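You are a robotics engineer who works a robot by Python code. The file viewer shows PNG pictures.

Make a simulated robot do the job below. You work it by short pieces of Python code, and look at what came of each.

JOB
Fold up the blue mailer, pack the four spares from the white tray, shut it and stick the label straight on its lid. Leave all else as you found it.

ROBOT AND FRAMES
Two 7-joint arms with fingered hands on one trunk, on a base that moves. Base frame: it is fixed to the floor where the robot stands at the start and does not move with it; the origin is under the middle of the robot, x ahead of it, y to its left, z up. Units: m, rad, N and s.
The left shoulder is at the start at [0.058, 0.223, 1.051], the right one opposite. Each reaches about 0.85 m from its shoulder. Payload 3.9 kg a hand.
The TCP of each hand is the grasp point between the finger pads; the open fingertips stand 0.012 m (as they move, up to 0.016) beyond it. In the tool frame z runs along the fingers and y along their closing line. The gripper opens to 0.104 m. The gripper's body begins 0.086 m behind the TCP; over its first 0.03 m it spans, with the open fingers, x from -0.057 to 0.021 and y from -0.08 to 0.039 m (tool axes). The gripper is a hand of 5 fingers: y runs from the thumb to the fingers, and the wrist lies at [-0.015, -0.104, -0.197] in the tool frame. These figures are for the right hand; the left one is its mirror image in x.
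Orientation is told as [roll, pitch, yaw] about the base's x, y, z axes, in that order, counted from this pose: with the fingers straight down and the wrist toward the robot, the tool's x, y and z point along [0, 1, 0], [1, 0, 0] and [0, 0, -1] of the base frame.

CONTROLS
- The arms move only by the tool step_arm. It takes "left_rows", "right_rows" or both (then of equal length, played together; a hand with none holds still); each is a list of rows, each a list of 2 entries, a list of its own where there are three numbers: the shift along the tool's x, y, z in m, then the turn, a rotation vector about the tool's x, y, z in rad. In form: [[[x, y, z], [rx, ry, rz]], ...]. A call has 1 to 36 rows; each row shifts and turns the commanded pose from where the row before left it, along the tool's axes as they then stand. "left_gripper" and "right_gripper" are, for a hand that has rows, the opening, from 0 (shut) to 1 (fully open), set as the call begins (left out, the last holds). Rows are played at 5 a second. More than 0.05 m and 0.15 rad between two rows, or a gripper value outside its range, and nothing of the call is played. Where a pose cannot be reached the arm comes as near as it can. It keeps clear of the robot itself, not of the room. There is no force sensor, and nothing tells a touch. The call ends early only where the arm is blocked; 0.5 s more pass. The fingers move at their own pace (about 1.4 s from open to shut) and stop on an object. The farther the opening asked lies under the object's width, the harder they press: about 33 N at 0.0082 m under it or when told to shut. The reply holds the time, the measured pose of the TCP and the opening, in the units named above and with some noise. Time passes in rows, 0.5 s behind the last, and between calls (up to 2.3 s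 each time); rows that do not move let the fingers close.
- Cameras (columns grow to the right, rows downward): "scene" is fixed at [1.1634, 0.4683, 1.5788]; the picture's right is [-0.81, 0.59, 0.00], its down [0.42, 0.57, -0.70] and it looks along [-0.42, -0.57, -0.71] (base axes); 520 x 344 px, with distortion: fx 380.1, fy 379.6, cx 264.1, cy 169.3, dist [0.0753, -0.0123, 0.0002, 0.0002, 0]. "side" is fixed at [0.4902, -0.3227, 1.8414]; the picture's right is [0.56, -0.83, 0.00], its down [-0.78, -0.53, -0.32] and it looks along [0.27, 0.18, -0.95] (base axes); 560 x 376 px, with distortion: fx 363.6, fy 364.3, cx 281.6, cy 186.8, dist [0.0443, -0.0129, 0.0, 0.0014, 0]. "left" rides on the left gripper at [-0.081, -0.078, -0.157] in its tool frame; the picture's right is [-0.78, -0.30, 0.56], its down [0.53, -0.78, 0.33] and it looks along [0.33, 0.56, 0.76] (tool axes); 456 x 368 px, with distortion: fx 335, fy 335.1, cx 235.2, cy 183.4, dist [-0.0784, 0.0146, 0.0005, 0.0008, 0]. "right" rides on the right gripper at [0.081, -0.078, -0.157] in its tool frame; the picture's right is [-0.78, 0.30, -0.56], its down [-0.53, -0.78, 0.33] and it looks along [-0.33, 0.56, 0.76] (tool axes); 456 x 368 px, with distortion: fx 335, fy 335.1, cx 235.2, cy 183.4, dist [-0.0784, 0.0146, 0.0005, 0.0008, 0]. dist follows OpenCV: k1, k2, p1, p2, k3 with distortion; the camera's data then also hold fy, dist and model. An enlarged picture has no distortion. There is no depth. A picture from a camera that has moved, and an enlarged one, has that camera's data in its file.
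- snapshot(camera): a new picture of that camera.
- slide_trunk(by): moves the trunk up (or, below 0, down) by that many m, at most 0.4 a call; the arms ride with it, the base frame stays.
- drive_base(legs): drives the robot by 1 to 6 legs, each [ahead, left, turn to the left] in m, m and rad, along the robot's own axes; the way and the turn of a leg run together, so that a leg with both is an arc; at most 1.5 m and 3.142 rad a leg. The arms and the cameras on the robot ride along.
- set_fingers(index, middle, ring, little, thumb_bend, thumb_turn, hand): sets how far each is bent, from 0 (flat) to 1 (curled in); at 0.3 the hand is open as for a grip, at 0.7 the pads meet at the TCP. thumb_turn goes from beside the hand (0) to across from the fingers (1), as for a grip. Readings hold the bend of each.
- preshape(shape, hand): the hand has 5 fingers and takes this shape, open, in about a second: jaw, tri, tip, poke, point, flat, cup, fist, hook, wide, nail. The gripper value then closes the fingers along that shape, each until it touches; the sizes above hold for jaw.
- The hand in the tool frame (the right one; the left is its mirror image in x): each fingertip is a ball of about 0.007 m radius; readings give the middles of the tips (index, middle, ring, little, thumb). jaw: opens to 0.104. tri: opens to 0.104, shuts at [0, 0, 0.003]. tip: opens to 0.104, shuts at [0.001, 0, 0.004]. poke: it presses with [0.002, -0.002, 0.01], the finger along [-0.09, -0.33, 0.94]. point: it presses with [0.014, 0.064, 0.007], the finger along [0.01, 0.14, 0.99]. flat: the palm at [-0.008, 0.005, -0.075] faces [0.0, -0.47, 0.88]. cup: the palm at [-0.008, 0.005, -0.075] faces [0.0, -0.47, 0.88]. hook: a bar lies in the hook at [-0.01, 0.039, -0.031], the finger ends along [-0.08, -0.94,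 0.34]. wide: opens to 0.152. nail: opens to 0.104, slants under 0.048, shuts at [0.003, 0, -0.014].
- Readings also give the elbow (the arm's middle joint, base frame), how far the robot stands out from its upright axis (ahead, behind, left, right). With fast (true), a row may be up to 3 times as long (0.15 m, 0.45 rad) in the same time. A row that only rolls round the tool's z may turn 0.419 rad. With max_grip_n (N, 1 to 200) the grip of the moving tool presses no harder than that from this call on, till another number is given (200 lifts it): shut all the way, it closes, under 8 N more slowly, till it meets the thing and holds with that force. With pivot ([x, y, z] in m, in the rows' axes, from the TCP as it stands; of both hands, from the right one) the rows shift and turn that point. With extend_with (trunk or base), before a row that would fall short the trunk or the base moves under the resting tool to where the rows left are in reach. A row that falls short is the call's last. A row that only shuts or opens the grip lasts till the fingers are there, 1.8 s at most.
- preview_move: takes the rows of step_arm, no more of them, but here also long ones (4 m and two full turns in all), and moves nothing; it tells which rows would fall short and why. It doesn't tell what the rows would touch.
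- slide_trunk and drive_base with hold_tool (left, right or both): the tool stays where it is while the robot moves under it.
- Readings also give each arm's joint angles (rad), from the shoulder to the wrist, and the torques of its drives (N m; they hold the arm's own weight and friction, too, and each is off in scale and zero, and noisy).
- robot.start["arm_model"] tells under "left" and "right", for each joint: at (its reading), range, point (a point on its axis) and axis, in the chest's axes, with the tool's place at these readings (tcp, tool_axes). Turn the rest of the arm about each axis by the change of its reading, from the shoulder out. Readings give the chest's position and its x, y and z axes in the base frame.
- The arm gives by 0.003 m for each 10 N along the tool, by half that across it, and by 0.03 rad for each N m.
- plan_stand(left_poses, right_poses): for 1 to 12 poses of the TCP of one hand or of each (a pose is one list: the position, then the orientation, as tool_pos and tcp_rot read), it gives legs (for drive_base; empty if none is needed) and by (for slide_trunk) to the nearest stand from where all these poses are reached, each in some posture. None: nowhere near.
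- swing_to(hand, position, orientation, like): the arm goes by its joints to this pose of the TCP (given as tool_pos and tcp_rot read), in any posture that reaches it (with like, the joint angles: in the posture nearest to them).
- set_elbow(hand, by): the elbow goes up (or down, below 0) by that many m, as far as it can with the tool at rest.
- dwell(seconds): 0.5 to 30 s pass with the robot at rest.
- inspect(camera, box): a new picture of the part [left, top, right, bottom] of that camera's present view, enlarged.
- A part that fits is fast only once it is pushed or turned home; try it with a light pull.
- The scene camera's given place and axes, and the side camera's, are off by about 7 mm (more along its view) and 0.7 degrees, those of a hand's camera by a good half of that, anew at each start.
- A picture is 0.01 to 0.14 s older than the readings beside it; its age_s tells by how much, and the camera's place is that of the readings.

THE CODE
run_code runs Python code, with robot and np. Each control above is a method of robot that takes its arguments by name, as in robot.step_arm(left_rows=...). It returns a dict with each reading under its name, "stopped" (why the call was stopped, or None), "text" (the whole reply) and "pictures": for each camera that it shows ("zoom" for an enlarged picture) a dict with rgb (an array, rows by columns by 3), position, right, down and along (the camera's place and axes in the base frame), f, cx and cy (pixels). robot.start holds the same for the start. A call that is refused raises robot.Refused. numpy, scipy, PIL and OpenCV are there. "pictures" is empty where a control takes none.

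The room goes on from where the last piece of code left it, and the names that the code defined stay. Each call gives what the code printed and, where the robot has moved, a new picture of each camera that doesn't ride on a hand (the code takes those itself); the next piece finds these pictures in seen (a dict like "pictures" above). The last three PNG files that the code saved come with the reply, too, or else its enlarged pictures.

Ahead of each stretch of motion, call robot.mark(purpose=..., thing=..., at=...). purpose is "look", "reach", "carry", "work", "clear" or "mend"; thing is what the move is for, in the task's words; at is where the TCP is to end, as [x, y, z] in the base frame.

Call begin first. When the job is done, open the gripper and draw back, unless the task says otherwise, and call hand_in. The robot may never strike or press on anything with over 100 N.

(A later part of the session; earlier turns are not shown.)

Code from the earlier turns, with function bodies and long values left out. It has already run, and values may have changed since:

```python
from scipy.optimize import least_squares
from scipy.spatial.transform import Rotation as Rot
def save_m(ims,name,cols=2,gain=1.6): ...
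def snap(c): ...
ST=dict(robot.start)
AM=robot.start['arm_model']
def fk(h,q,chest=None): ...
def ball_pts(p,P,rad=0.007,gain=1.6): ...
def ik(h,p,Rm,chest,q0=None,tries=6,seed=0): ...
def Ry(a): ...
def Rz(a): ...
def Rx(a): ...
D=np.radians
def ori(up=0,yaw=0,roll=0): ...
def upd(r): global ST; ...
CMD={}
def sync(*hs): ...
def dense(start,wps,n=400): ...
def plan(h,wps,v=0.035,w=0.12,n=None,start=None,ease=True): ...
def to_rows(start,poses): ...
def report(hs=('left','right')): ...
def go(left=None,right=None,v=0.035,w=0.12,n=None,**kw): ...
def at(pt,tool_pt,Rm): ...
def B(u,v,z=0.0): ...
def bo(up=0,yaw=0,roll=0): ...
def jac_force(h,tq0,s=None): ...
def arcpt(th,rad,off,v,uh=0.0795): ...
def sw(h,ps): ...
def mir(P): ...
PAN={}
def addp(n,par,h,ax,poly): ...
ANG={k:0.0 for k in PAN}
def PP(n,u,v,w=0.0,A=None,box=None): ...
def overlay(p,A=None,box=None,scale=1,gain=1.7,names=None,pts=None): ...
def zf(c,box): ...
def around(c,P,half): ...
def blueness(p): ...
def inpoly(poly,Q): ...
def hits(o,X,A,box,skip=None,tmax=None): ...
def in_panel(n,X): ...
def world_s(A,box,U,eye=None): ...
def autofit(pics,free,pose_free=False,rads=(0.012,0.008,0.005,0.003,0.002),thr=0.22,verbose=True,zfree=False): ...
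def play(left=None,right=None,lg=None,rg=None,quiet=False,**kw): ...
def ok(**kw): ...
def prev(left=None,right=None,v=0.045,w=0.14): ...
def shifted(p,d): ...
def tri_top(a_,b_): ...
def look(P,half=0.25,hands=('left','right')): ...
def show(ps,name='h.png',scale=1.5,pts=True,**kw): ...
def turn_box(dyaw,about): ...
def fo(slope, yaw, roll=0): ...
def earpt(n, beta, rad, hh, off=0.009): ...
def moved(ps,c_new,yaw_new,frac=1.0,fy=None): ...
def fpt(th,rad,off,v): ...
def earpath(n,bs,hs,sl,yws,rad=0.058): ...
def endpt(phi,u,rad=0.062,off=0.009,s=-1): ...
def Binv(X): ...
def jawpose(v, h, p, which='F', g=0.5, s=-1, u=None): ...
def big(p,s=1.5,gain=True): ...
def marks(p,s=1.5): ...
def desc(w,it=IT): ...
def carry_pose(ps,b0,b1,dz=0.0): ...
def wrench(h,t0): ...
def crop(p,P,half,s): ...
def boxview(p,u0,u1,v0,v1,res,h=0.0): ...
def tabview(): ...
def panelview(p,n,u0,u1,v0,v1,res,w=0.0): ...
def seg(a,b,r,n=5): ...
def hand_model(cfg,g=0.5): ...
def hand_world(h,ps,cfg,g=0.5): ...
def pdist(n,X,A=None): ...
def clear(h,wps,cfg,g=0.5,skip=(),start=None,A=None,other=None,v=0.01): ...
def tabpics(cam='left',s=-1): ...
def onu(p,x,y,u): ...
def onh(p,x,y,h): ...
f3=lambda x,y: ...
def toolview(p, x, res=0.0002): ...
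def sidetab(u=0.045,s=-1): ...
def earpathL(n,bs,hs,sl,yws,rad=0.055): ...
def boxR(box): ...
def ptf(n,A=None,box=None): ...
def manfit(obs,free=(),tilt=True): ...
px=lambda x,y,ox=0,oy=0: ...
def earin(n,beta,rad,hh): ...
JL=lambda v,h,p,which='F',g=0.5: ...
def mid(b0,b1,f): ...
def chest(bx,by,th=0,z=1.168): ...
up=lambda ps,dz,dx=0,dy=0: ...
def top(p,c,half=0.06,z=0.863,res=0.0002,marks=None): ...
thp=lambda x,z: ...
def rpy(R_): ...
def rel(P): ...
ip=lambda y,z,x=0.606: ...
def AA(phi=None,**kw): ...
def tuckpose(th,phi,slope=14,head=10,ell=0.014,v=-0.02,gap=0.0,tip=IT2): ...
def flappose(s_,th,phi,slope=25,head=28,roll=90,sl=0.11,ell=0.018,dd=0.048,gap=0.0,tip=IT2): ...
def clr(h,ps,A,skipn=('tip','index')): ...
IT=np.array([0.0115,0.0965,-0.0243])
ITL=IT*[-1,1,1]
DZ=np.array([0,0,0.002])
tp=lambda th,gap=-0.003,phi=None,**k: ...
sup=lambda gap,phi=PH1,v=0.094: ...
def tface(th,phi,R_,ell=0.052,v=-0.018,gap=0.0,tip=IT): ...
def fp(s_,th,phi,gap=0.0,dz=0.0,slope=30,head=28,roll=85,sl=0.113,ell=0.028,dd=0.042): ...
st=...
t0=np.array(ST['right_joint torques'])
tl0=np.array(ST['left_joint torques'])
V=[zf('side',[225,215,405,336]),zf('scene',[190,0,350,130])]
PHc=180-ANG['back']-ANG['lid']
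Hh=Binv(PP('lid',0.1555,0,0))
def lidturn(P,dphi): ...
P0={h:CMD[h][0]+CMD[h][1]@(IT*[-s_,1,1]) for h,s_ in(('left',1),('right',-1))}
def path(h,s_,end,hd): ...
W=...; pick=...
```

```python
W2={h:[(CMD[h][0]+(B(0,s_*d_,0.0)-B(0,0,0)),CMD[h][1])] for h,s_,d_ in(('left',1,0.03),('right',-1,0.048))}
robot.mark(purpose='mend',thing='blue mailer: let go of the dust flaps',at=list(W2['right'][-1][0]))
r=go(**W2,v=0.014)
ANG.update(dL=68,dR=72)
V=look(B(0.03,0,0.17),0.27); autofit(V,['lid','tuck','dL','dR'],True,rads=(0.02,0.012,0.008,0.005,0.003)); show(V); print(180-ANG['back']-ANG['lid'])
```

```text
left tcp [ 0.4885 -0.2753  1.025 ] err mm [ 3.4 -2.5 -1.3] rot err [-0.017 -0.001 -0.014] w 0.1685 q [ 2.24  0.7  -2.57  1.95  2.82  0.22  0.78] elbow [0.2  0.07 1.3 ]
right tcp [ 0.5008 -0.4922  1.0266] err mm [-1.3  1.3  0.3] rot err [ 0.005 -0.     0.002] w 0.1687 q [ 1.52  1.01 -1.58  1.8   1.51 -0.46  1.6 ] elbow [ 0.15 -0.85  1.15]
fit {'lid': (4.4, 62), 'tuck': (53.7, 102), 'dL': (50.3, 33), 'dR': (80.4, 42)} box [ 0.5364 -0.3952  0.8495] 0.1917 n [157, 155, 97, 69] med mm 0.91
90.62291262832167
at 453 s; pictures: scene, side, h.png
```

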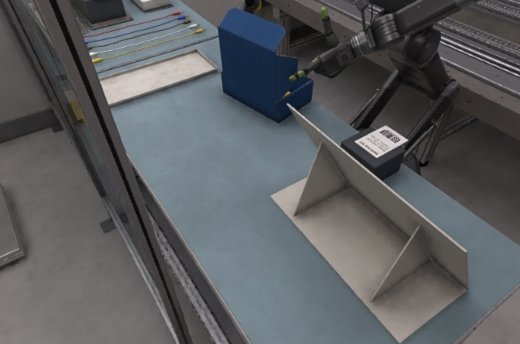

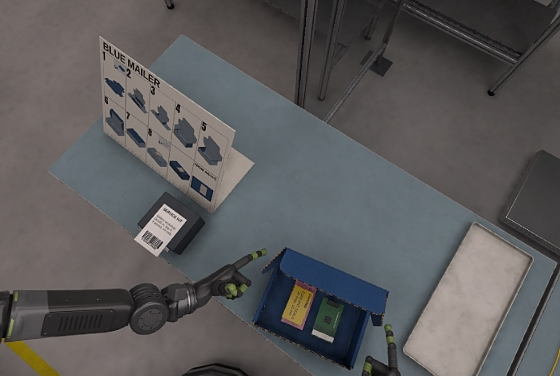

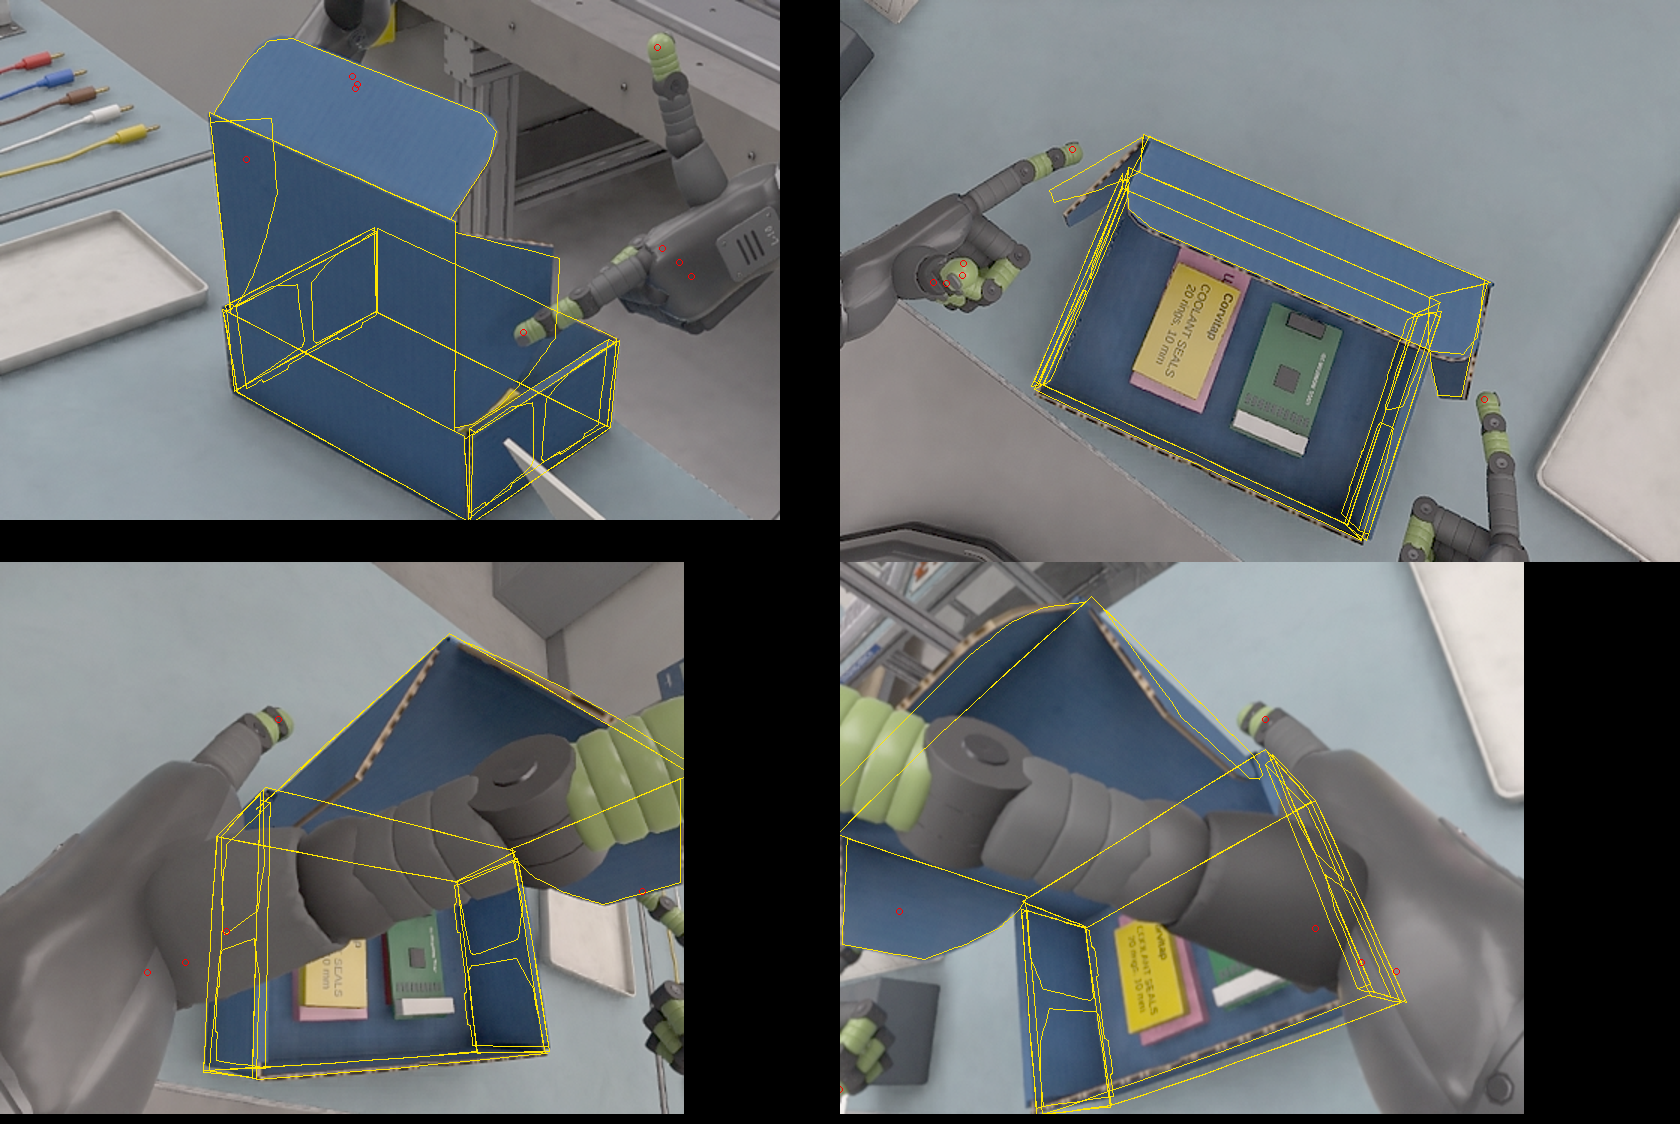

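```python
ANG.update(dL=68,dR=81)
V=[snap('left'),zf('side',[225,215,405,346]),zf('scene',[190,0,350,130])]
autofit(V,['back','front','lid','tuck','dL','dR'],True,rads=(0.005,0.003,0.002)); show(V+[snap('right')]); PH=180-ANG['back']-ANG['lid']; print(PH)
def cp_(s_,th,phi,gap=0.0,dz=0.0,slope=30,head=30,roll=85,s0=0.100,dd=0.036):
    n='dL' if s_>0 else 'dR'; A=AA(phi,dL=th,dR=th); R_=fo(slope,-s_*head,-s_*roll)
    return at(PP(n,0.1555+s0,s_*(0.112+dd),-0.002-0.008-gap,A)+DZ+[0,0,dz],IT*[-s_,1,1],R_)
ch=(np.array(ST['chest position']),np.array(ST['chest axes']).T)
for h,s_ in(('left',1),('right',-1)):
    for phi,hd in((PH,30),(60,36),(32,40)):
        ps=cp_(s_,91,phi,head=hd); q,e,m,el=ik(h,ps[0],ps[1],ch,tries=4); print(h,round(phi),'sw',round(sw(h,ps),3),'m',round(m,2),q.round(2),el.round(2),clr(h,ps,AA(phi,dL=91,dR=91)))
```

```text
fit {'back': (88.9, 38), 'front': (88.7, 5), 'lid': (-0.1, 69), 'tuck': (54.8, 83), 'dL': (67.1, 20), 'dR': (80.1, 42)} box [ 0.5398 -0.3945  0.8495] 0.1937 n [81, 147, 182] med mm 0.48
91.27565099291
left 91 sw 0.364 m 0.47 [ 0.95  0.66 -0.83  2.04  0.68 -1.12  2.15] [0.2  0.05 1.01] {}
left 60 sw 0.33 m 0.34 [ 0.68  0.64 -0.64  2.17  0.69 -1.14  1.95] [0.15 0.05 0.96] {}
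left 32 sw 0.326 m 0.33 [ 0.5   0.65 -0.6   2.19  0.69 -1.02  1.82] [0.11 0.05 0.93] {'outL': (0.017, 'tip'), 'brL': (0.017, 'tip'), 'inL': (0.018, 'tip')}
right 91 sw 0.468 m 0.91 [ 1.04  0.78 -0.79  1.6  -1.57  0.94 -1.99] [ 0.17 -0.81  1.05] {}
right 60 sw 0.449 m 0.82 [ 0.89  0.88 -0.73  1.69 -1.43  0.94 -2.17] [ 0.14 -0.83  1.03] {}
right 32 sw 0.453 m 0.65 [ 0.73  0.87 -0.63  1.67 -1.39  0.98 -2.35] [ 0.11 -0.83  1.01] {'outR': (0.017, 'tip'), 'brR': (0.017, 'tip'), 'inR': (0.018, 'tip')}
at 453 s; pictures: h.png
```

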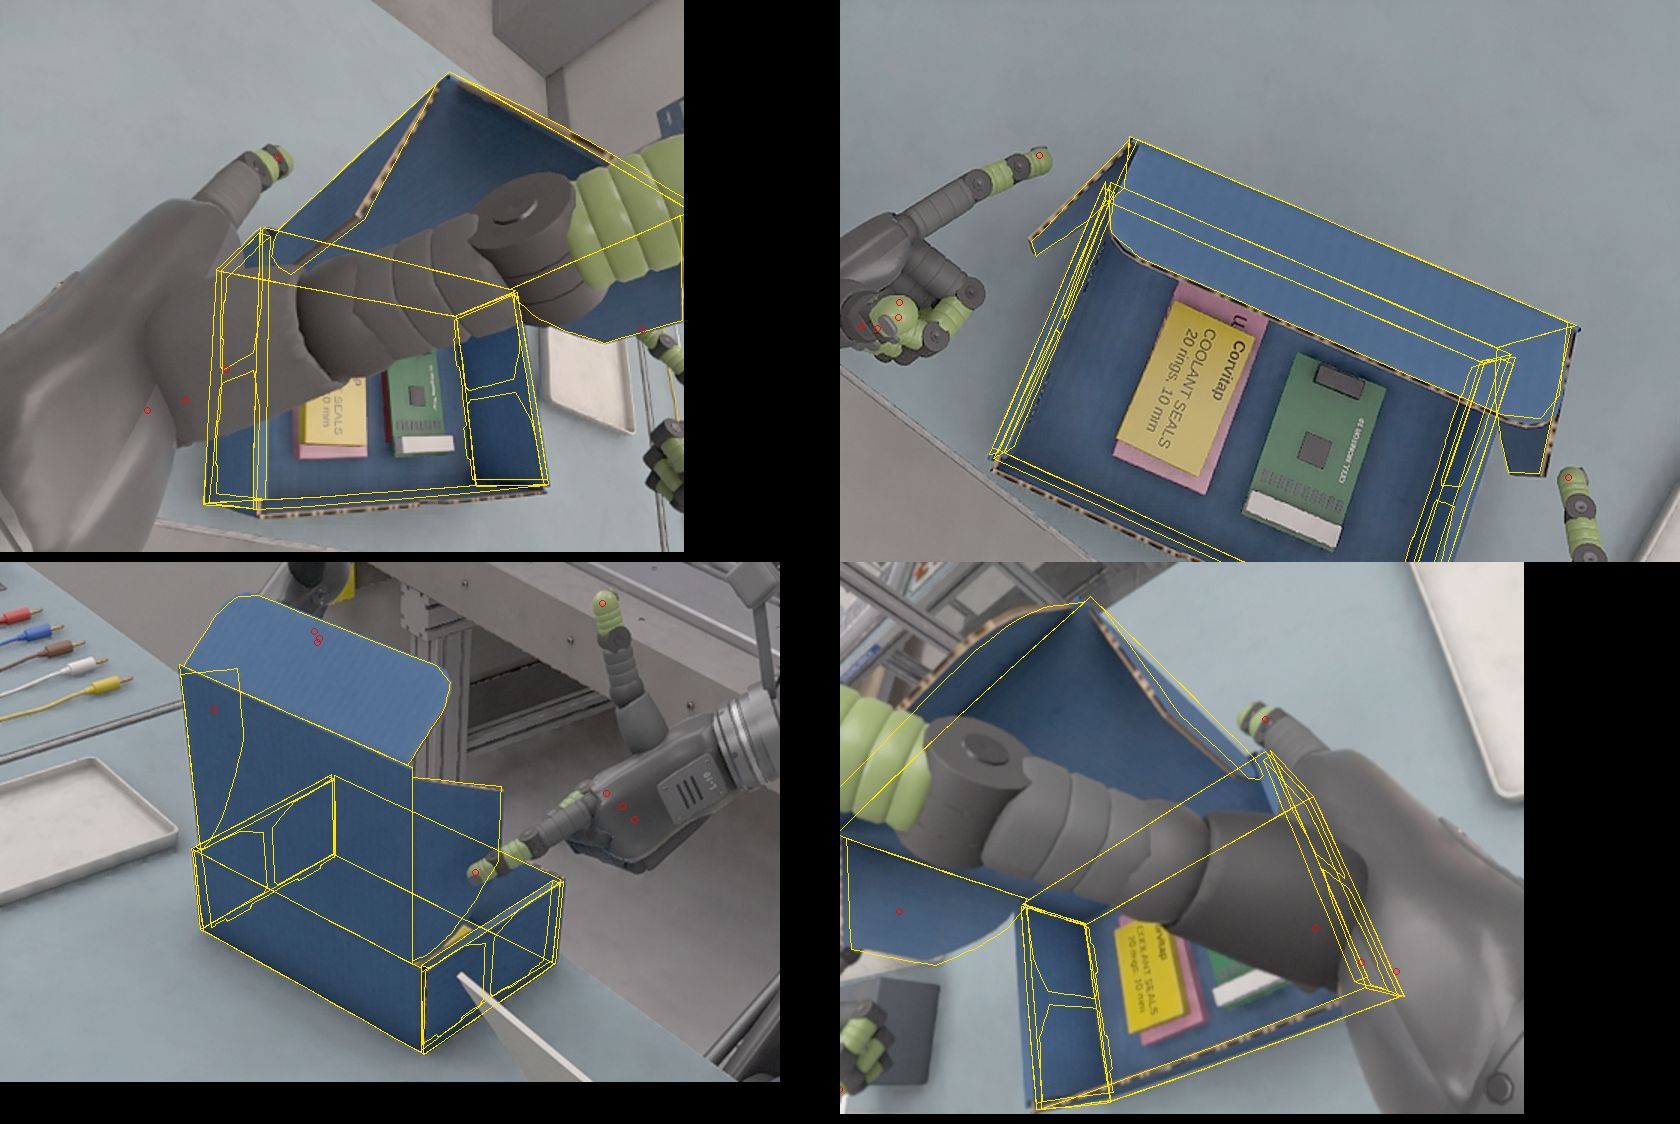

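```python
robot.mark(purpose='reach',thing='blue mailer: left dust flap (elbow down first)',at=list(CMD['left'][0]))
r=upd(robot.set_elbow(hand='left',by=-0.26)); print(r['stopped'],[l for l in r['text'].split('\n') if 'elbow' in l or 'short' in l]); report(['left'])
```

```text
None ['left_elbow: [0.1964, 0.0655, 1.2995]', 'right_elbow: [0.1519, -0.8503, 1.1459]']
left tcp [ 0.4884 -0.2754  1.0249] err mm [ 3.3 -2.6 -1.4] rot err [-0.017 -0.001 -0.014] w 0.1685 q [ 2.24  0.7  -2.57  1.95  2.82  0.22  0.78] elbow [0.2  0.07 1.3 ]
at 454 s; pictures: scene, side
```

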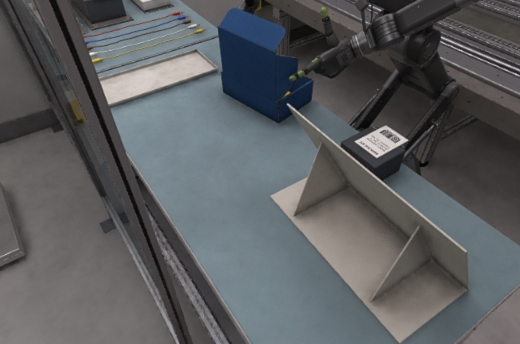

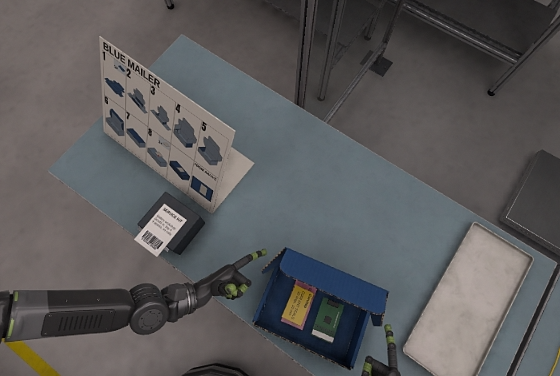

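```python
q0=np.array(ST['left_joint angles'])
def minclr(p,R_):
    X,rr,Nn=hand_world('left',(p,R_),'index'); return min((float((pdist(n,X)-rr).min()),n) for n in PAN), round(float((X[:,2]-rr).min()),3)
for d6 in(-0.3,-0.45,-0.6):
    q=q0.copy(); q[5]+=d6; p,R_,pts,_=fk('left',q); print('q6',q[5].round(2),'tip',Binv(p+R_@ITL).round(3),minclr(p,R_))
tgt=cp_(1,67,PH,gap=0.03); q1,e,m,el=ik('left',tgt[0],tgt[1],ch,q0=[1.2,0.7,-1.2,2.0,0.8,-0.9,2.0],tries=1); print(q1.round(2),el.round(2),Binv(tgt[0]+tgt[1]@ITL).round(3))
for f in np.linspace(0,1,9):
    p,R_,pts,_=fk('left',q0*(1-f)+q1*f); print(round(f,2),'tip',Binv(p+R_@ITL).round(3),minclr(p,R_))
```

```text
q6 -0.08 tip [0.009 0.137 0.117] ((0.01745160435015633, 'dL'), 0.957)
q6 -0.23 tip [-0.026  0.133  0.097] ((0.016264739755076987, 'outL'), 0.939)
q6 -0.38 tip [-0.062  0.134  0.08 ] ((0.004335057752903549, 'brL'), 0.923)
[ 0.77  0.62 -0.54  2.02  0.76 -1.18  1.89] [0.17 0.04 0.97] [0.065 0.163 0.179]
0.0 tip [0.068 0.156 0.166] ((0.02768483452534315, 'dL'), 0.984)
0.12 tip [-0.009  0.052  0.156] ((0.05632091331603072, 'front'), 0.979)
0.25 tip [-0.081 -0.012  0.159] ((0.07266058019025548, 'front'), 0.983)
0.38 tip [-0.129 -0.046  0.169] ((0.09663264142686168, 'front'), 0.992)
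0.5 tip [-0.143 -0.059  0.181] ((0.11062967381136757, 'front'), 1.001)
0.62 tip [-0.12  -0.051  0.193] ((0.11094046926314721, 'front'), 1.009)
0.75 tip [-0.067 -0.019  0.2  ] ((0.10394729190322229, 'front'), 1.014)
0.88 tip [0.002 0.05  0.197] ((0.06321031313849156, 'tuck'), 1.011)
1.0 tip [0.065 0.163 0.179] ((0.032221619666669664, 'dL'), 0.997)
at 454 s; pictures: none, as the robot has not moved
```

```python
lo,hi=np.array(AM['left']['range']).T
def ikz(h,p,R_,qs,ez=None):
    lo,hi=np.array(AM[h]['range']).T
    def f(q):
        a,b,pts,_=fk(h,q); return np.r_[(a-p)*100,Rot.from_matrix(b@R_.T).as_rotvec()*30,(q-qs)*0.05,0 if ez is None else (pts[3][2]-ez)*10]
    s=least_squares(f,np.clip(qs,lo+1e-4,hi-1e-4),bounds=(lo,hi),max_nfev=30); a,b,pts,_=fk(h,s.x)
    return s.x,np.linalg.norm(a-p)+0.3*np.linalg.norm(Rot.from_matrix(b@R_.T).as_rotvec()),pts[3]
P_=CMD['left'][0]+CMD['left'][1]@ITL; print(Binv(P_).round(3))
for sl_,hd,ro in[(50,-37,-85),(55,-30,-85),(30,-15,-85),(30,-37,-55),(45,-37,-65),(45,-25,-70),(30,-55,-85)]:
    tg=at(P_+[0,0.008,0.0],ITL,fo(sl_,hd,ro)); q=q0.copy(); worst=0
    for ps in plan('left',[tg],0.01,0.04,ease=False): q,e,el=ikz('left',ps[0],ps[1],q); worst=max(worst,e)
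    qa=q.copy(); z0=el[2]; w2=0
    for z in np.linspace(z0,1.10,12): q,e,el=ikz('left',tg[0],tg[1],q,z); w2=max(w2,e)
    print(sl_,hd,ro,'tilt',qa.round(2),round(z0,2),round(worst,4),'-> low',q.round(2),el[2].round(2),round(w2,4),minclr(*tg))
```

```text
[0.065 0.159 0.164]
50 -37 -85 tilt [ 2.19  0.73 -2.26  1.78  1.85 -0.53  1.86] 1.29 0.0306 -> low [ 1.3   0.79 -1.03  1.78  1.31 -1.22  1.87] 1.1 0.0 ((0.03127369004486407, 'dL'), 1.007)
55 -30 -85 tilt [ 2.22  0.64 -2.26  1.74  1.84 -0.62  2.06] 1.31 0.0423 -> low [ 1.32  0.69 -1.    1.74  1.24 -1.37  2.03] 1.1 0.0 ((0.02231346370194663, 'dL'), 1.007)
30 -15 -85 tilt [ 2.1   0.6  -2.57  1.96  2.86  0.63  0.93] 1.28 0.0917 -> low [ 2.1   0.6  -2.57  1.96  2.86  0.64  0.92] 1.28 0.0922 ((0.022321278534129595, 'dL'), 0.983)
30 -37 -55 tilt [ 2.19  0.76 -2.57  1.87  2.86  0.09  0.16] 1.28 0.0325 -> low [ 2.19  0.76 -2.57  1.87  2.86  0.09  0.16] 1.28 0.0327 ((0.03722722081106453, 'dL'), 0.971)
45 -37 -65 tilt [ 2.16  0.79 -2.25  1.82  1.73 -0.52  1.56] 1.28 0.0296 -> low [ 1.29  0.85 -1.07  1.82  1.3  -1.15  1.52] 1.1 0.0 ((0.03722722081106453, 'dL'), 0.997)
45 -25 -70 tilt [ 2.25  0.66 -2.37  1.89  1.36 -0.49  2.3 ] 1.31 0.0625 -> low [ 1.31  0.79 -1.11  1.89  1.08 -1.21  1.96] 1.1 0.0 ((0.03218199014869958, 'dL'), 0.999)
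30 -55 -85 tilt [ 2.    0.95 -2.24  1.75  2.72 -0.31  0.49] 1.23 0.0 -> low [ 1.22  1.01 -1.18  1.75  1.8  -0.69  1.11] 1.1 0.0 ((0.03722722081106453, 'dL'), 0.983)
at 454 s; pictures: none, as the robot has not moved
```

```python
tg=at(P_+[0,0.008,0.005],ITL,fo(30,-55,-85))
if ok(left=[tg]):
    r=go(left=[tg],w=0.08)
    r=upd(robot.set_elbow(hand='left',by=-0.2)); report(['left'])
```

```text
preview(4): ['every row is in reach']
left tcp [ 0.4762 -0.2345  1.031 ] err mm [ 1.3  0.8 -0.3] rot err [ 0.004  0.005 -0.003] w 0.1685 q [ 1.92  0.98 -2.12  1.74  2.52 -0.35  0.65] elbow [0.17 0.12 1.22]
left tcp [ 0.4762 -0.2349  1.0311] err mm [ 1.3  0.4 -0.2] rot err [ 0.002  0.005 -0.   ] w 0.1685 q [ 0.85  0.82 -0.61  1.74  1.53 -1.    1.15] elbow [0.16 0.09 1.02]
at 458 s; pictures: scene, side
```

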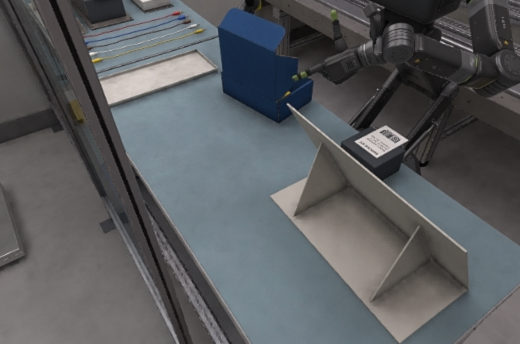

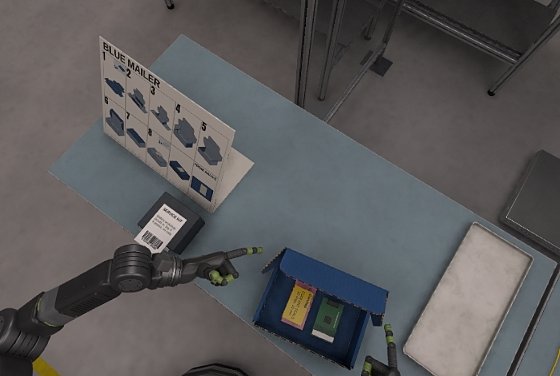

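```python
ANG['back']=87.0; ANG['lid']=180-87-91.0; PH=91.0
def cpath(s_,th0,th1):
    k=dict(head=38)
    return [cp_(s_,th0,PH,0.004,0,**k),cp_(s_,(th0+th1)/2,PH-1,-0.003,0,**k),cp_(s_,th1,PH-5,-0.006,-0.002,**k)]+[cp_(s_,th1,p_,-0.006,-0.003,**k) for p_ in(76,66,56,46,37,29)]
W={'left':cpath(1,67,91),'right':cpath(-1,80,99)}
for h in W: print(h,clr(h,W[h][-1],AA(30,dL=90,dR=90)),clear(h,W[h][:1],'index'))
Wa={h:W[h][:1] for h in W}; Wb={h:W[h][1:] for h in W}
if ok(**W):
    robot.mark(purpose='reach',thing='blue mailer: both dust flaps',at=list(Wa['right'][-1][0]))
    r=go(**Wa,v=0.012,w=0.09)
    robot.mark(purpose='work',thing='blue mailer: draw the lid down with the dust flaps inside',at=list(W['right'][-1][0]))
    r=go(**Wb,v=0.011,w=0.08); print(np.round(ST['right_fingertips'][0],4),np.round(ST['left_fingertips'][0],4))
    V1=[zf('side',[225,215,405,346]),zf('scene',[190,0,350,130])]
    if not r['bad']:
        W2={h:[(CMD[h][0]+(B(0,s_*0.03,0.008)-B(0,0,0)),CMD[h][1])] for h,s_ in(('left',1),('right',-1))}
        robot.mark(purpose='clear',thing='blue mailer: dust flaps',at=list(W2['right'][-1][0]))
        r=go(**W2,v=0.009)
    V2=[zf('side',[225,215,405,346]),zf('scene',[190,0,350,130]),snap('left'),snap('right')]
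    save_m([big(p,1.2) for p in V1+V2],'h.png',2,1)
```

```text
left {'tuck': (0.019, 'curl'), 'feL': (0.015, 'tip'), 'outL': (0.011, 'tip'), 'brL': (0.009, 'tip'), 'inL': (0.009, 'tip')} {'dL': ('0.0061', 'tip', '5')}
right {'tuck': (0.017, 'curl'), 'feR': (0.017, 'tip'), 'outR': (0.013, 'tip'), 'brR': (0.01, 'tip'), 'inR': (0.01, 'tip')} {'dR': ('0.0061', 'tip', '5')}
preview(7): ['every row is in reach']
left tcp [ 0.4822 -0.2945  1.0405] err mm [ 1.7 -2.2 -0.2] rot err [-0.     0.005 -0.002] w 0.1685 q [ 0.86  0.72 -0.69  1.96  0.95 -1.02  1.82] elbow [0.17 0.07 1.01]
right tcp [ 0.5163 -0.5047  1.0426] err mm [-0.6  1.1  1.8] rot err [0.005 0.001 0.005] w 0.1687 q [ 1.4   0.88 -1.34  1.41  2.17 -0.82  0.7 ] elbow [ 0.18 -0.82  1.13]
left tcp [ 0.4071 -0.3346  0.9536] err mm [-0.4 -3.9 -0.6] rot err [-0.     0.004 -0.002] w 0.1677 q [ 0.58  0.7  -0.77  2.16  0.59 -0.94  1.99] elbow [0.12 0.06 0.96]
right tcp [ 0.4411 -0.4971  0.9563] err mm [0.7 1.6 2.2] rot err [0.006 0.002 0.005] w 0.1686 q [ 1.2   1.03 -1.4   1.7   2.12 -0.57  0.67] elbow [ 0.13 -0.86  1.1 ]
[ 0.0119  0.0961 -0.0246] [-0.0119  0.0955 -0.0252]
left tcp [ 0.4033 -0.3038  0.9615] err mm [ 1.6 -2.6 -0.7] rot err [-0.     0.004 -0.002] w 0.1677 q [ 0.56  0.8  -0.72  2.2   0.68 -0.9   1.97] elbow [0.11 0.09 0.97]
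right tcp [ 0.446  -0.5273  0.9642] err mm [-0.2  0.8  2.1] rot err [0.001 0.    0.004] w 0.1687 q [ 1.18  1.07 -1.33  1.65  2.19 -0.65  0.59] elbow [ 0.12 -0.86  1.11]
at 464 s; pictures: scene, side, h.png
```

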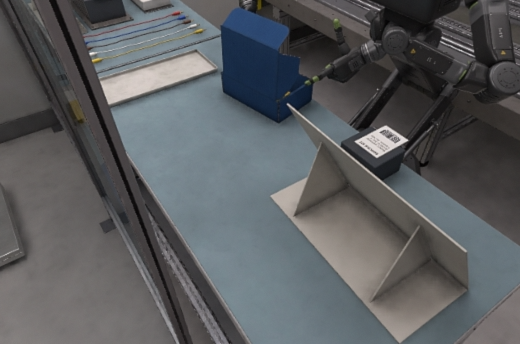

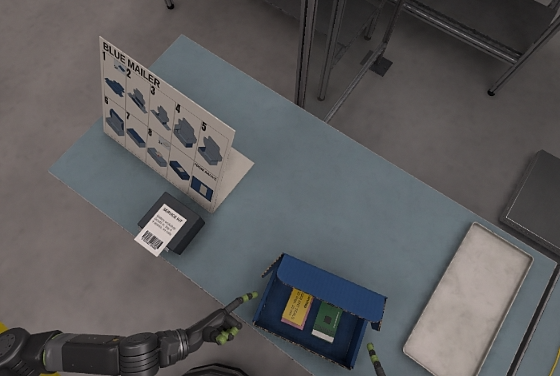

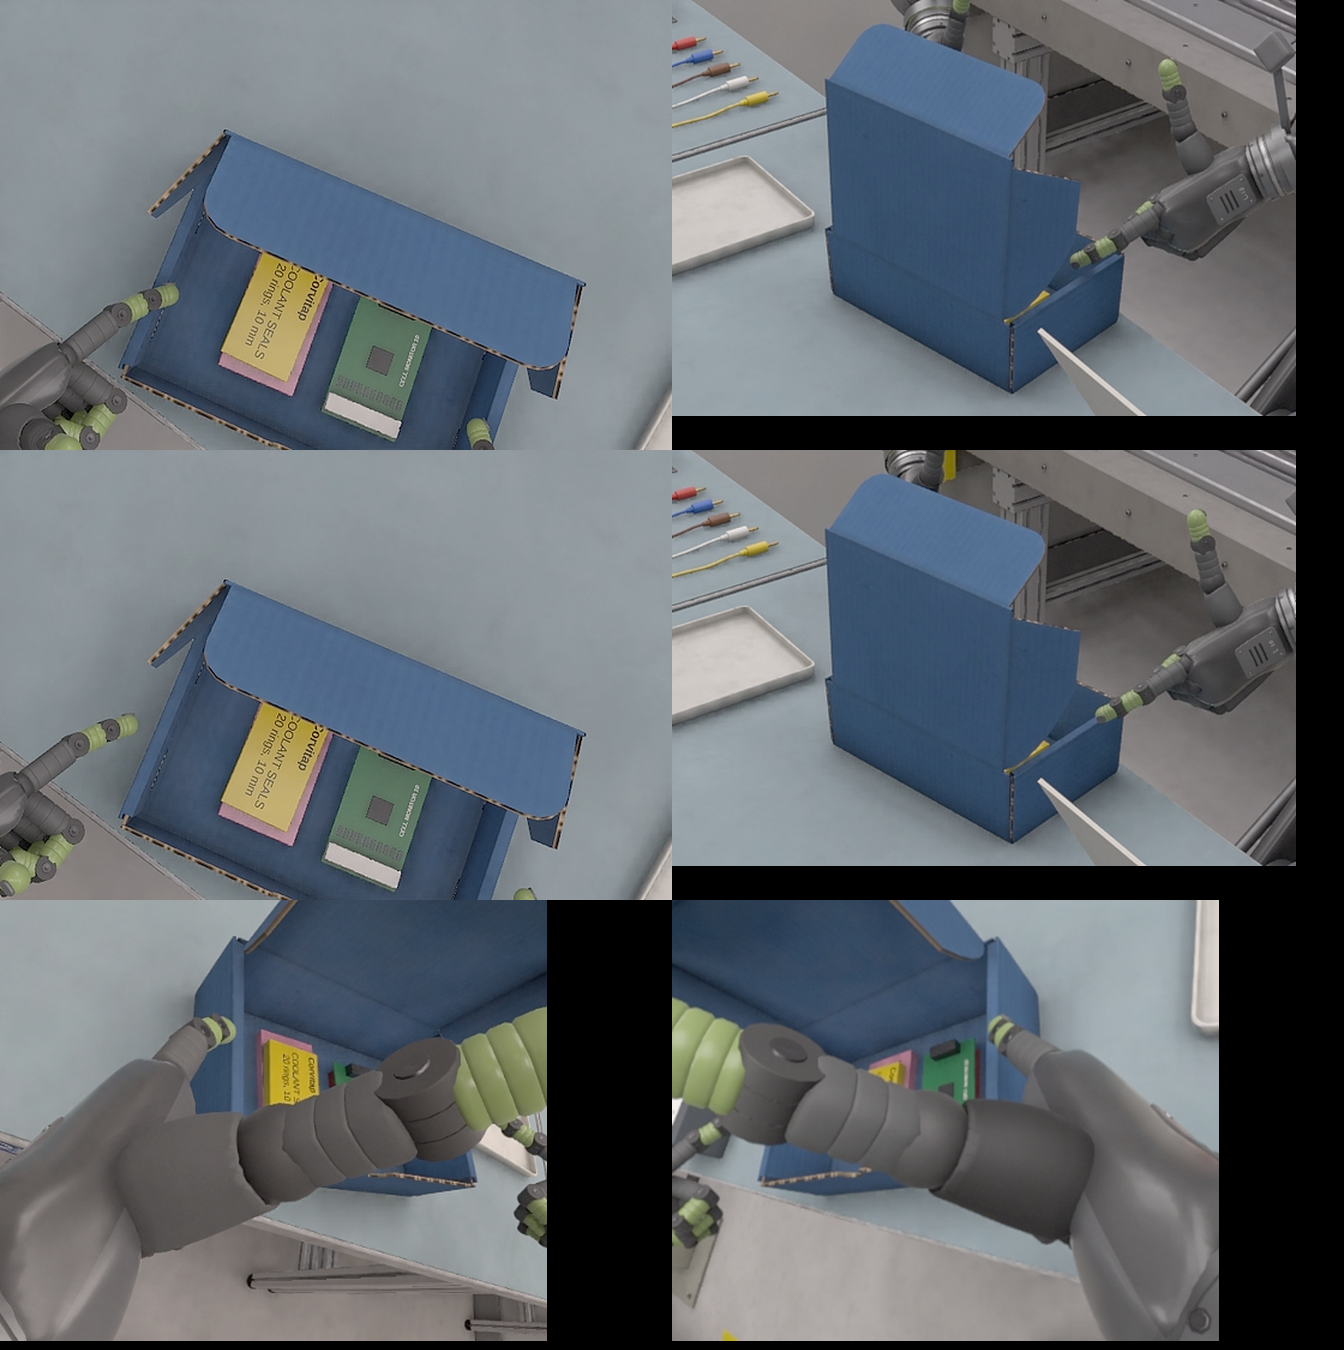

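```python
ANG.update(AA(86,dL=68,dR=80))
V=[zf('side',[225,215,405,346]),zf('scene',[190,0,350,130])]
autofit(V,['lid','tuck','dL','dR'],True,rads=(0.008,0.005,0.003,0.002)); show(V+[snap('left'),snap('right')]); PH=180-ANG['back']-ANG['lid']; print(PH)
k=dict(head=38,dd=0.048,s0=0.098)
for s_,h in((1,'left'),(-1,'right')):
    for th in(ANG['dL' if s_>0 else 'dR'],100,135):
        ps=cp_(s_,th,PH,**k); print(h,round(th),Binv(ps[0]+ps[1]@(IT*[-s_,1,1])).round(3),clr(h,ps,AA(PH,dL=th,dR=th)))
```

```text
fit {'lid': (7.2, 10), 'tuck': (54.2, 89), 'dL': (327.3, 3), 'dR': (79.7, 28)} box [ 0.5395 -0.3941  0.8495] 0.1928 n [99, 172] med mm 0.29
85.842518167523
left 327 [0.11  0.147 0.179] {}
left 100 [0.027 0.114 0.173] {}
left 135 [0.035 0.085 0.173] {}
right 80 [ 0.031 -0.13   0.173] {}
right 100 [ 0.027 -0.114  0.173] {}
right 135 [ 0.035 -0.085  0.173] {}
at 464 s; pictures: h.png
```

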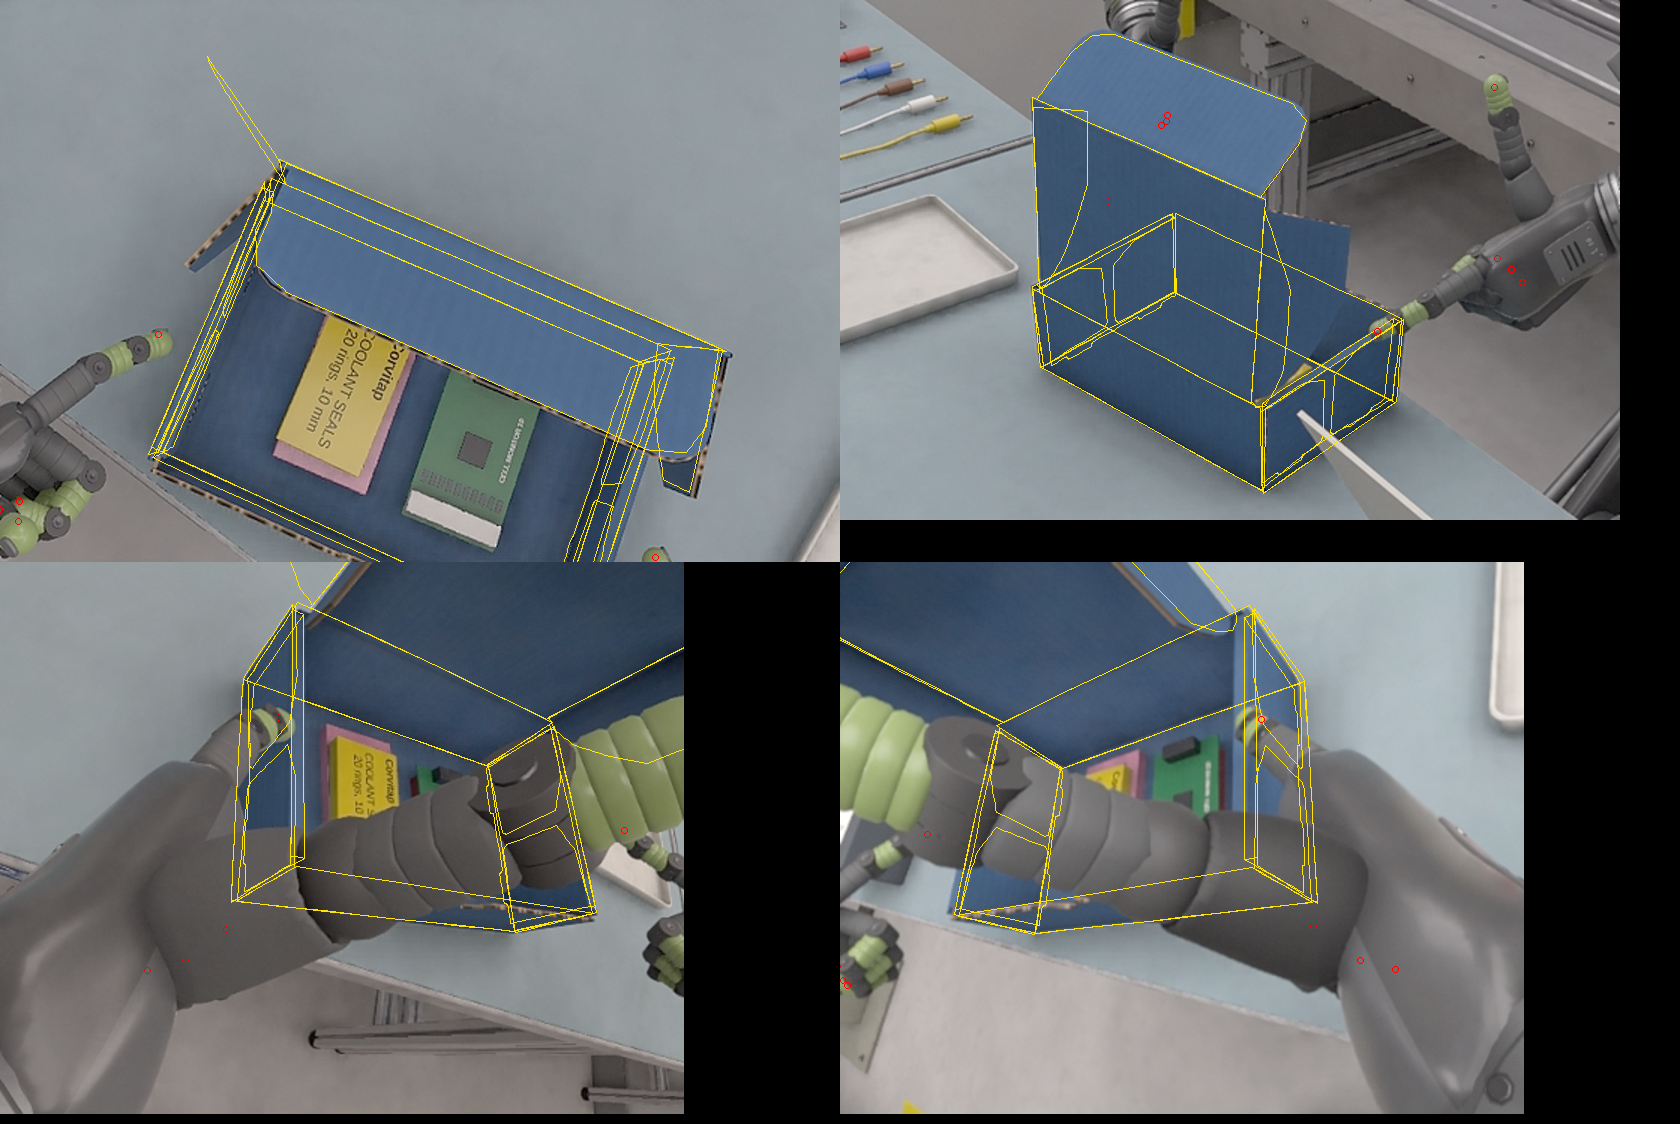

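```python
ANG['dL']=68
def cq(s_,th,gap=0.0):
    ps=cp_(s_,th,PH,gap,0,**k); return (ps[0]+(B(0,-s_*0.003)-B(0,0)),ps[1])
Wa={'left':[cq(1,68,0.012)],'right':[cq(-1,80,0.014)]}
Wb={'left':[cq(1,t,-0.002) for t in(72,90,105,120,133)],'right':[cq(-1,t,-0.002) for t in(80,95,108,121,133)]}
Wc={h:[cq(s_,112,0.002),cq(s_,92,0.008),cq(s_,84,0.02)] for h,s_ in(('left',1),('right',-1))}
for h in Wa: print(h,clear(h,Wa[h],'index'))
if ok(**{h:Wa[h]+Wb[h]+Wc[h] for h in Wa}):
    robot.mark(purpose='reach',thing='blue mailer: both dust flaps',at=list(Wa['right'][-1][0]))
    r=go(**Wa,v=0.025)
    robot.mark(purpose='work',thing='blue mailer: crease both dust flaps past square',at=list(Wb['right'][-1][0]))
    r=go(**Wb,v=0.011); print(np.round(ST['right_fingertips'][0],4),np.round(ST['left_fingertips'][0],4))
    V1=[snap('left'),snap('right')]
    robot.mark(purpose='clear',thing='blue mailer: dust flaps',at=list(Wc['right'][-1][0]))
    r=go(**Wc,v=0.016)
ANG.update(dL=87,dR=87)
V=[zf('side',[225,215,405,346]),zf('scene',[190,0,350,130]),snap('left'),snap('right')]
autofit(V,['lid','tuck','dL','dR'],True,rads=(0.008,0.005,0.003,0.002)); show(V); PH=180-ANG['back']-ANG['lid']; print(PH)
save_m([big(p,1.3) for p in V1],'a.png',2,1)
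```

```text
left {'dL': ('0.0018', 'tip', '5')}
right {'dR': ('0.0092', 'tip', '5')}
preview(7): ['every row is in reach']
left tcp [ 0.4643 -0.2881  1.0361] err mm [ 2.6 -1.2  0.7] rot err [ 0.001  0.003 -0.001] w 0.1677 q [ 0.84  0.76 -0.68  2.05  0.94 -1.03  1.86] elbow [0.16 0.08 1.  ]
right tcp [ 0.5    -0.5158  1.0354] err mm [0.2 1.9 0.5] rot err [0.003 0.003 0.005] w 0.1688 q [ 1.37  0.94 -1.3   1.49  2.15 -0.82  0.73] elbow [ 0.17 -0.84  1.12]
left tcp [ 0.4725 -0.3523  1.0347] err mm [ 2.5 -0.5 -0.4] rot err [0.002 0.003 0.008] w 0.1672 q [ 0.91  0.58 -0.77  2.    0.77 -1.11  1.96] elbow [0.2  0.03 0.99]
right tcp [ 0.4915 -0.4582  1.0367] err mm [0.5 1.3 1.6] rot err [ 0.004  0.001 -0.001] w 0.1682 q [ 1.43  0.88 -1.39  1.59  2.04 -0.69  0.92] elbow [ 0.18 -0.83  1.12]
[ 0.0101  0.0927 -0.0188] [-0.0117  0.0935 -0.0212]
left tcp [ 0.4545 -0.2951  1.0351] err mm [ 0.3 -3.1  0.3] rot err [ 0.     0.003 -0.003] w 0.1697 q [ 0.83  0.76 -0.68  2.08  0.92 -1.04  1.89] elbow [0.16 0.08 1.  ]
right tcp [ 0.4976 -0.52    1.0372] err mm [-1.3  0.8  2.4] rot err [0.004 0.004 0.007] w 0.17 q [ 1.37  0.95 -1.29  1.49  2.15 -0.83  0.72] elbow [ 0.16 -0.84  1.12]
fit {'lid': (3.0, 53), 'tuck': (56.6, 70), 'dL': (85.6, 2), 'dR': (87.0, 19)} box [ 0.542  -0.3933  0.8495] 0.174 n [95, 174, 35, 21] med mm 0.34
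90.03710772030561
at 471 s; pictures: scene, side, h.png, a.png
```

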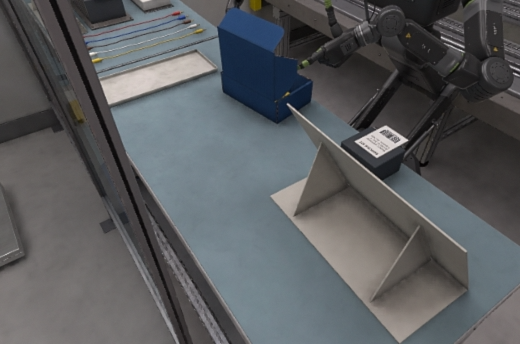

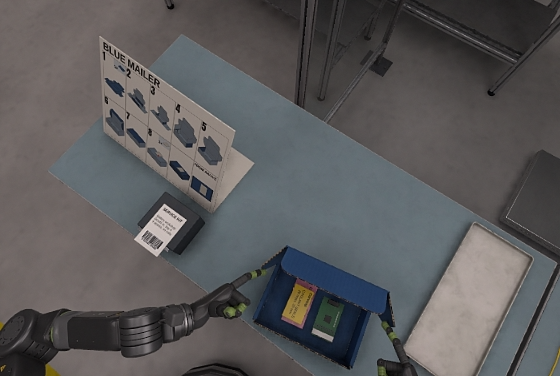

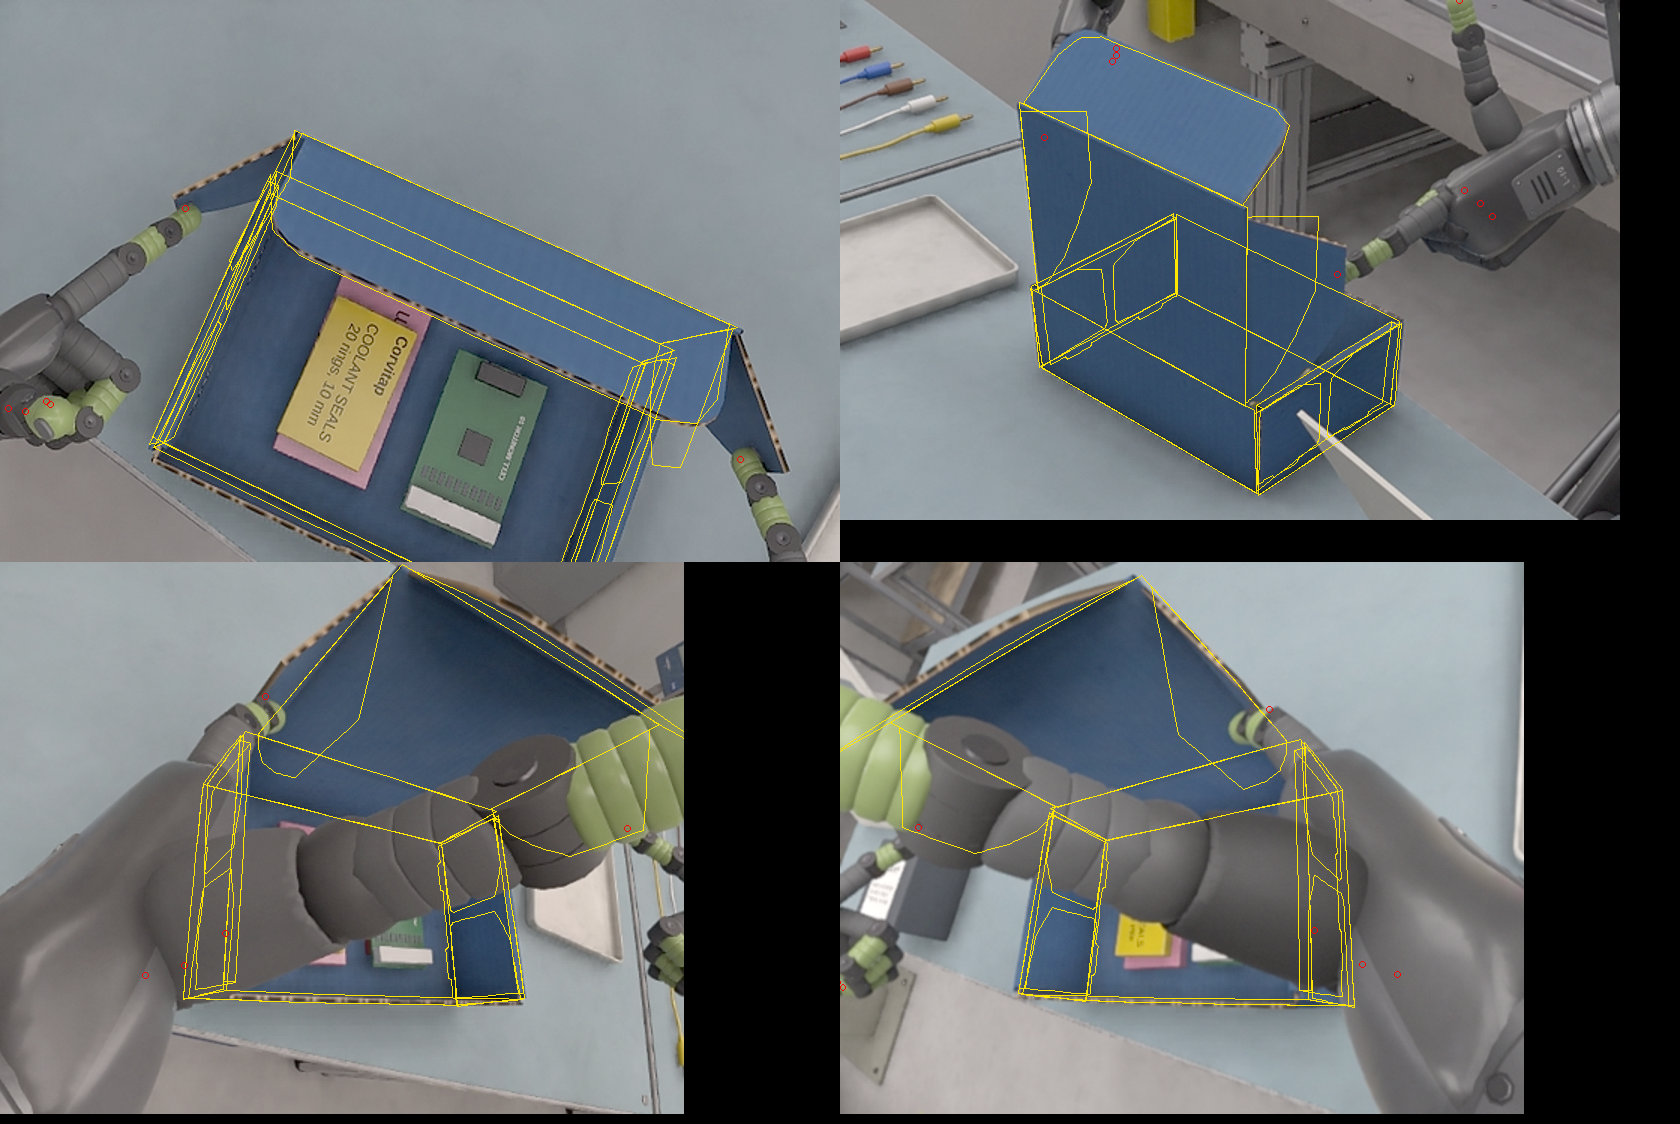

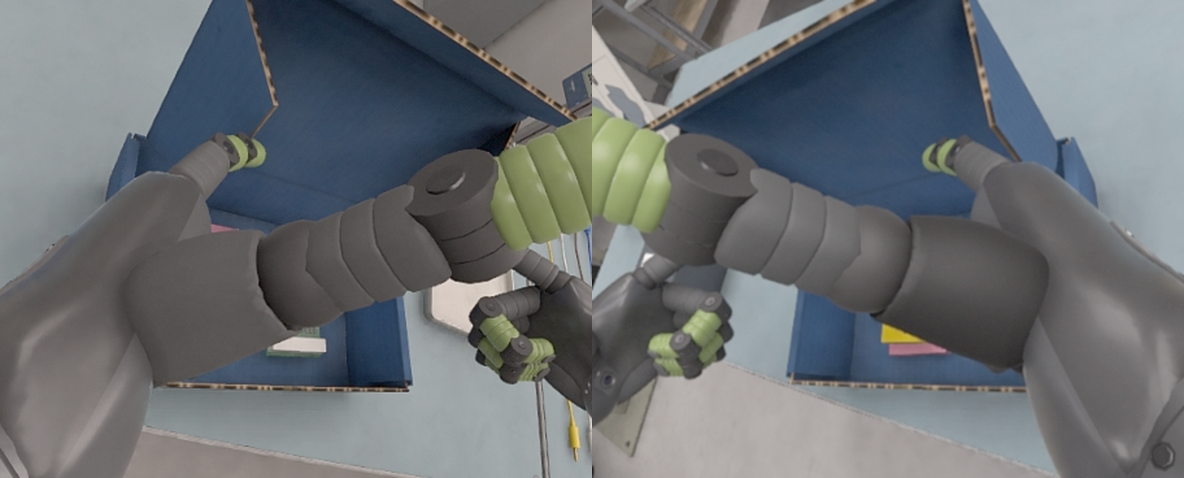

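```python
W={h:[(CMD[h][0]+(B(-0.028,-s_*0.004)-B(0,0)),CMD[h][1]),(CMD[h][0]+(B(-0.045,s_*0.012)-B(0,0)),CMD[h][1])] for h,s_ in(('left',1),('right',-1))}
robot.mark(purpose='mend',thing='blue mailer: free the fingers from the dust flaps',at=list(W['right'][-1][0]))
if ok(**W): r=go(**W,v=0.012)
ANG.update(dL=66,dR=70)
V=[zf('side',[225,215,405,346]),zf('scene',[190,0,350,130]),snap('left'),snap('right')]
autofit(V,['lid','tuck','dL','dR'],True,rads=(0.012,0.008,0.005,0.003,0.002)); show(V); PH=180-ANG['back']-ANG['lid']; print(PH)
```

```text
preview(2): ['every row is in reach']
left tcp [ 0.4088 -0.2903  1.0354] err mm [ 1.  -2.4  0.6] rot err [ 0.003 -0.    -0.001] w 0.169 q [ 0.76  0.84 -0.65  2.25  0.88 -1.07  1.99] elbow [0.14 0.1  1.  ]
right tcp [ 0.4577 -0.5402  1.035 ] err mm [1.1 0.2 0.2] rot err [0.005 0.002 0.003] w 0.1683 q [ 1.36  1.09 -1.32  1.65  2.19 -0.79  0.72] elbow [ 0.13 -0.87  1.12]
fit {'lid': (3.9, 42), 'tuck': (52.5, 106), 'dL': (68.4, 12), 'dR': (62.8, 37)} box [ 0.542  -0.3934  0.8495] 0.1715 n [144, 171, 56, 59] med mm 0.43
89.13097718546612
at 473 s; pictures: scene, side, h.png
```

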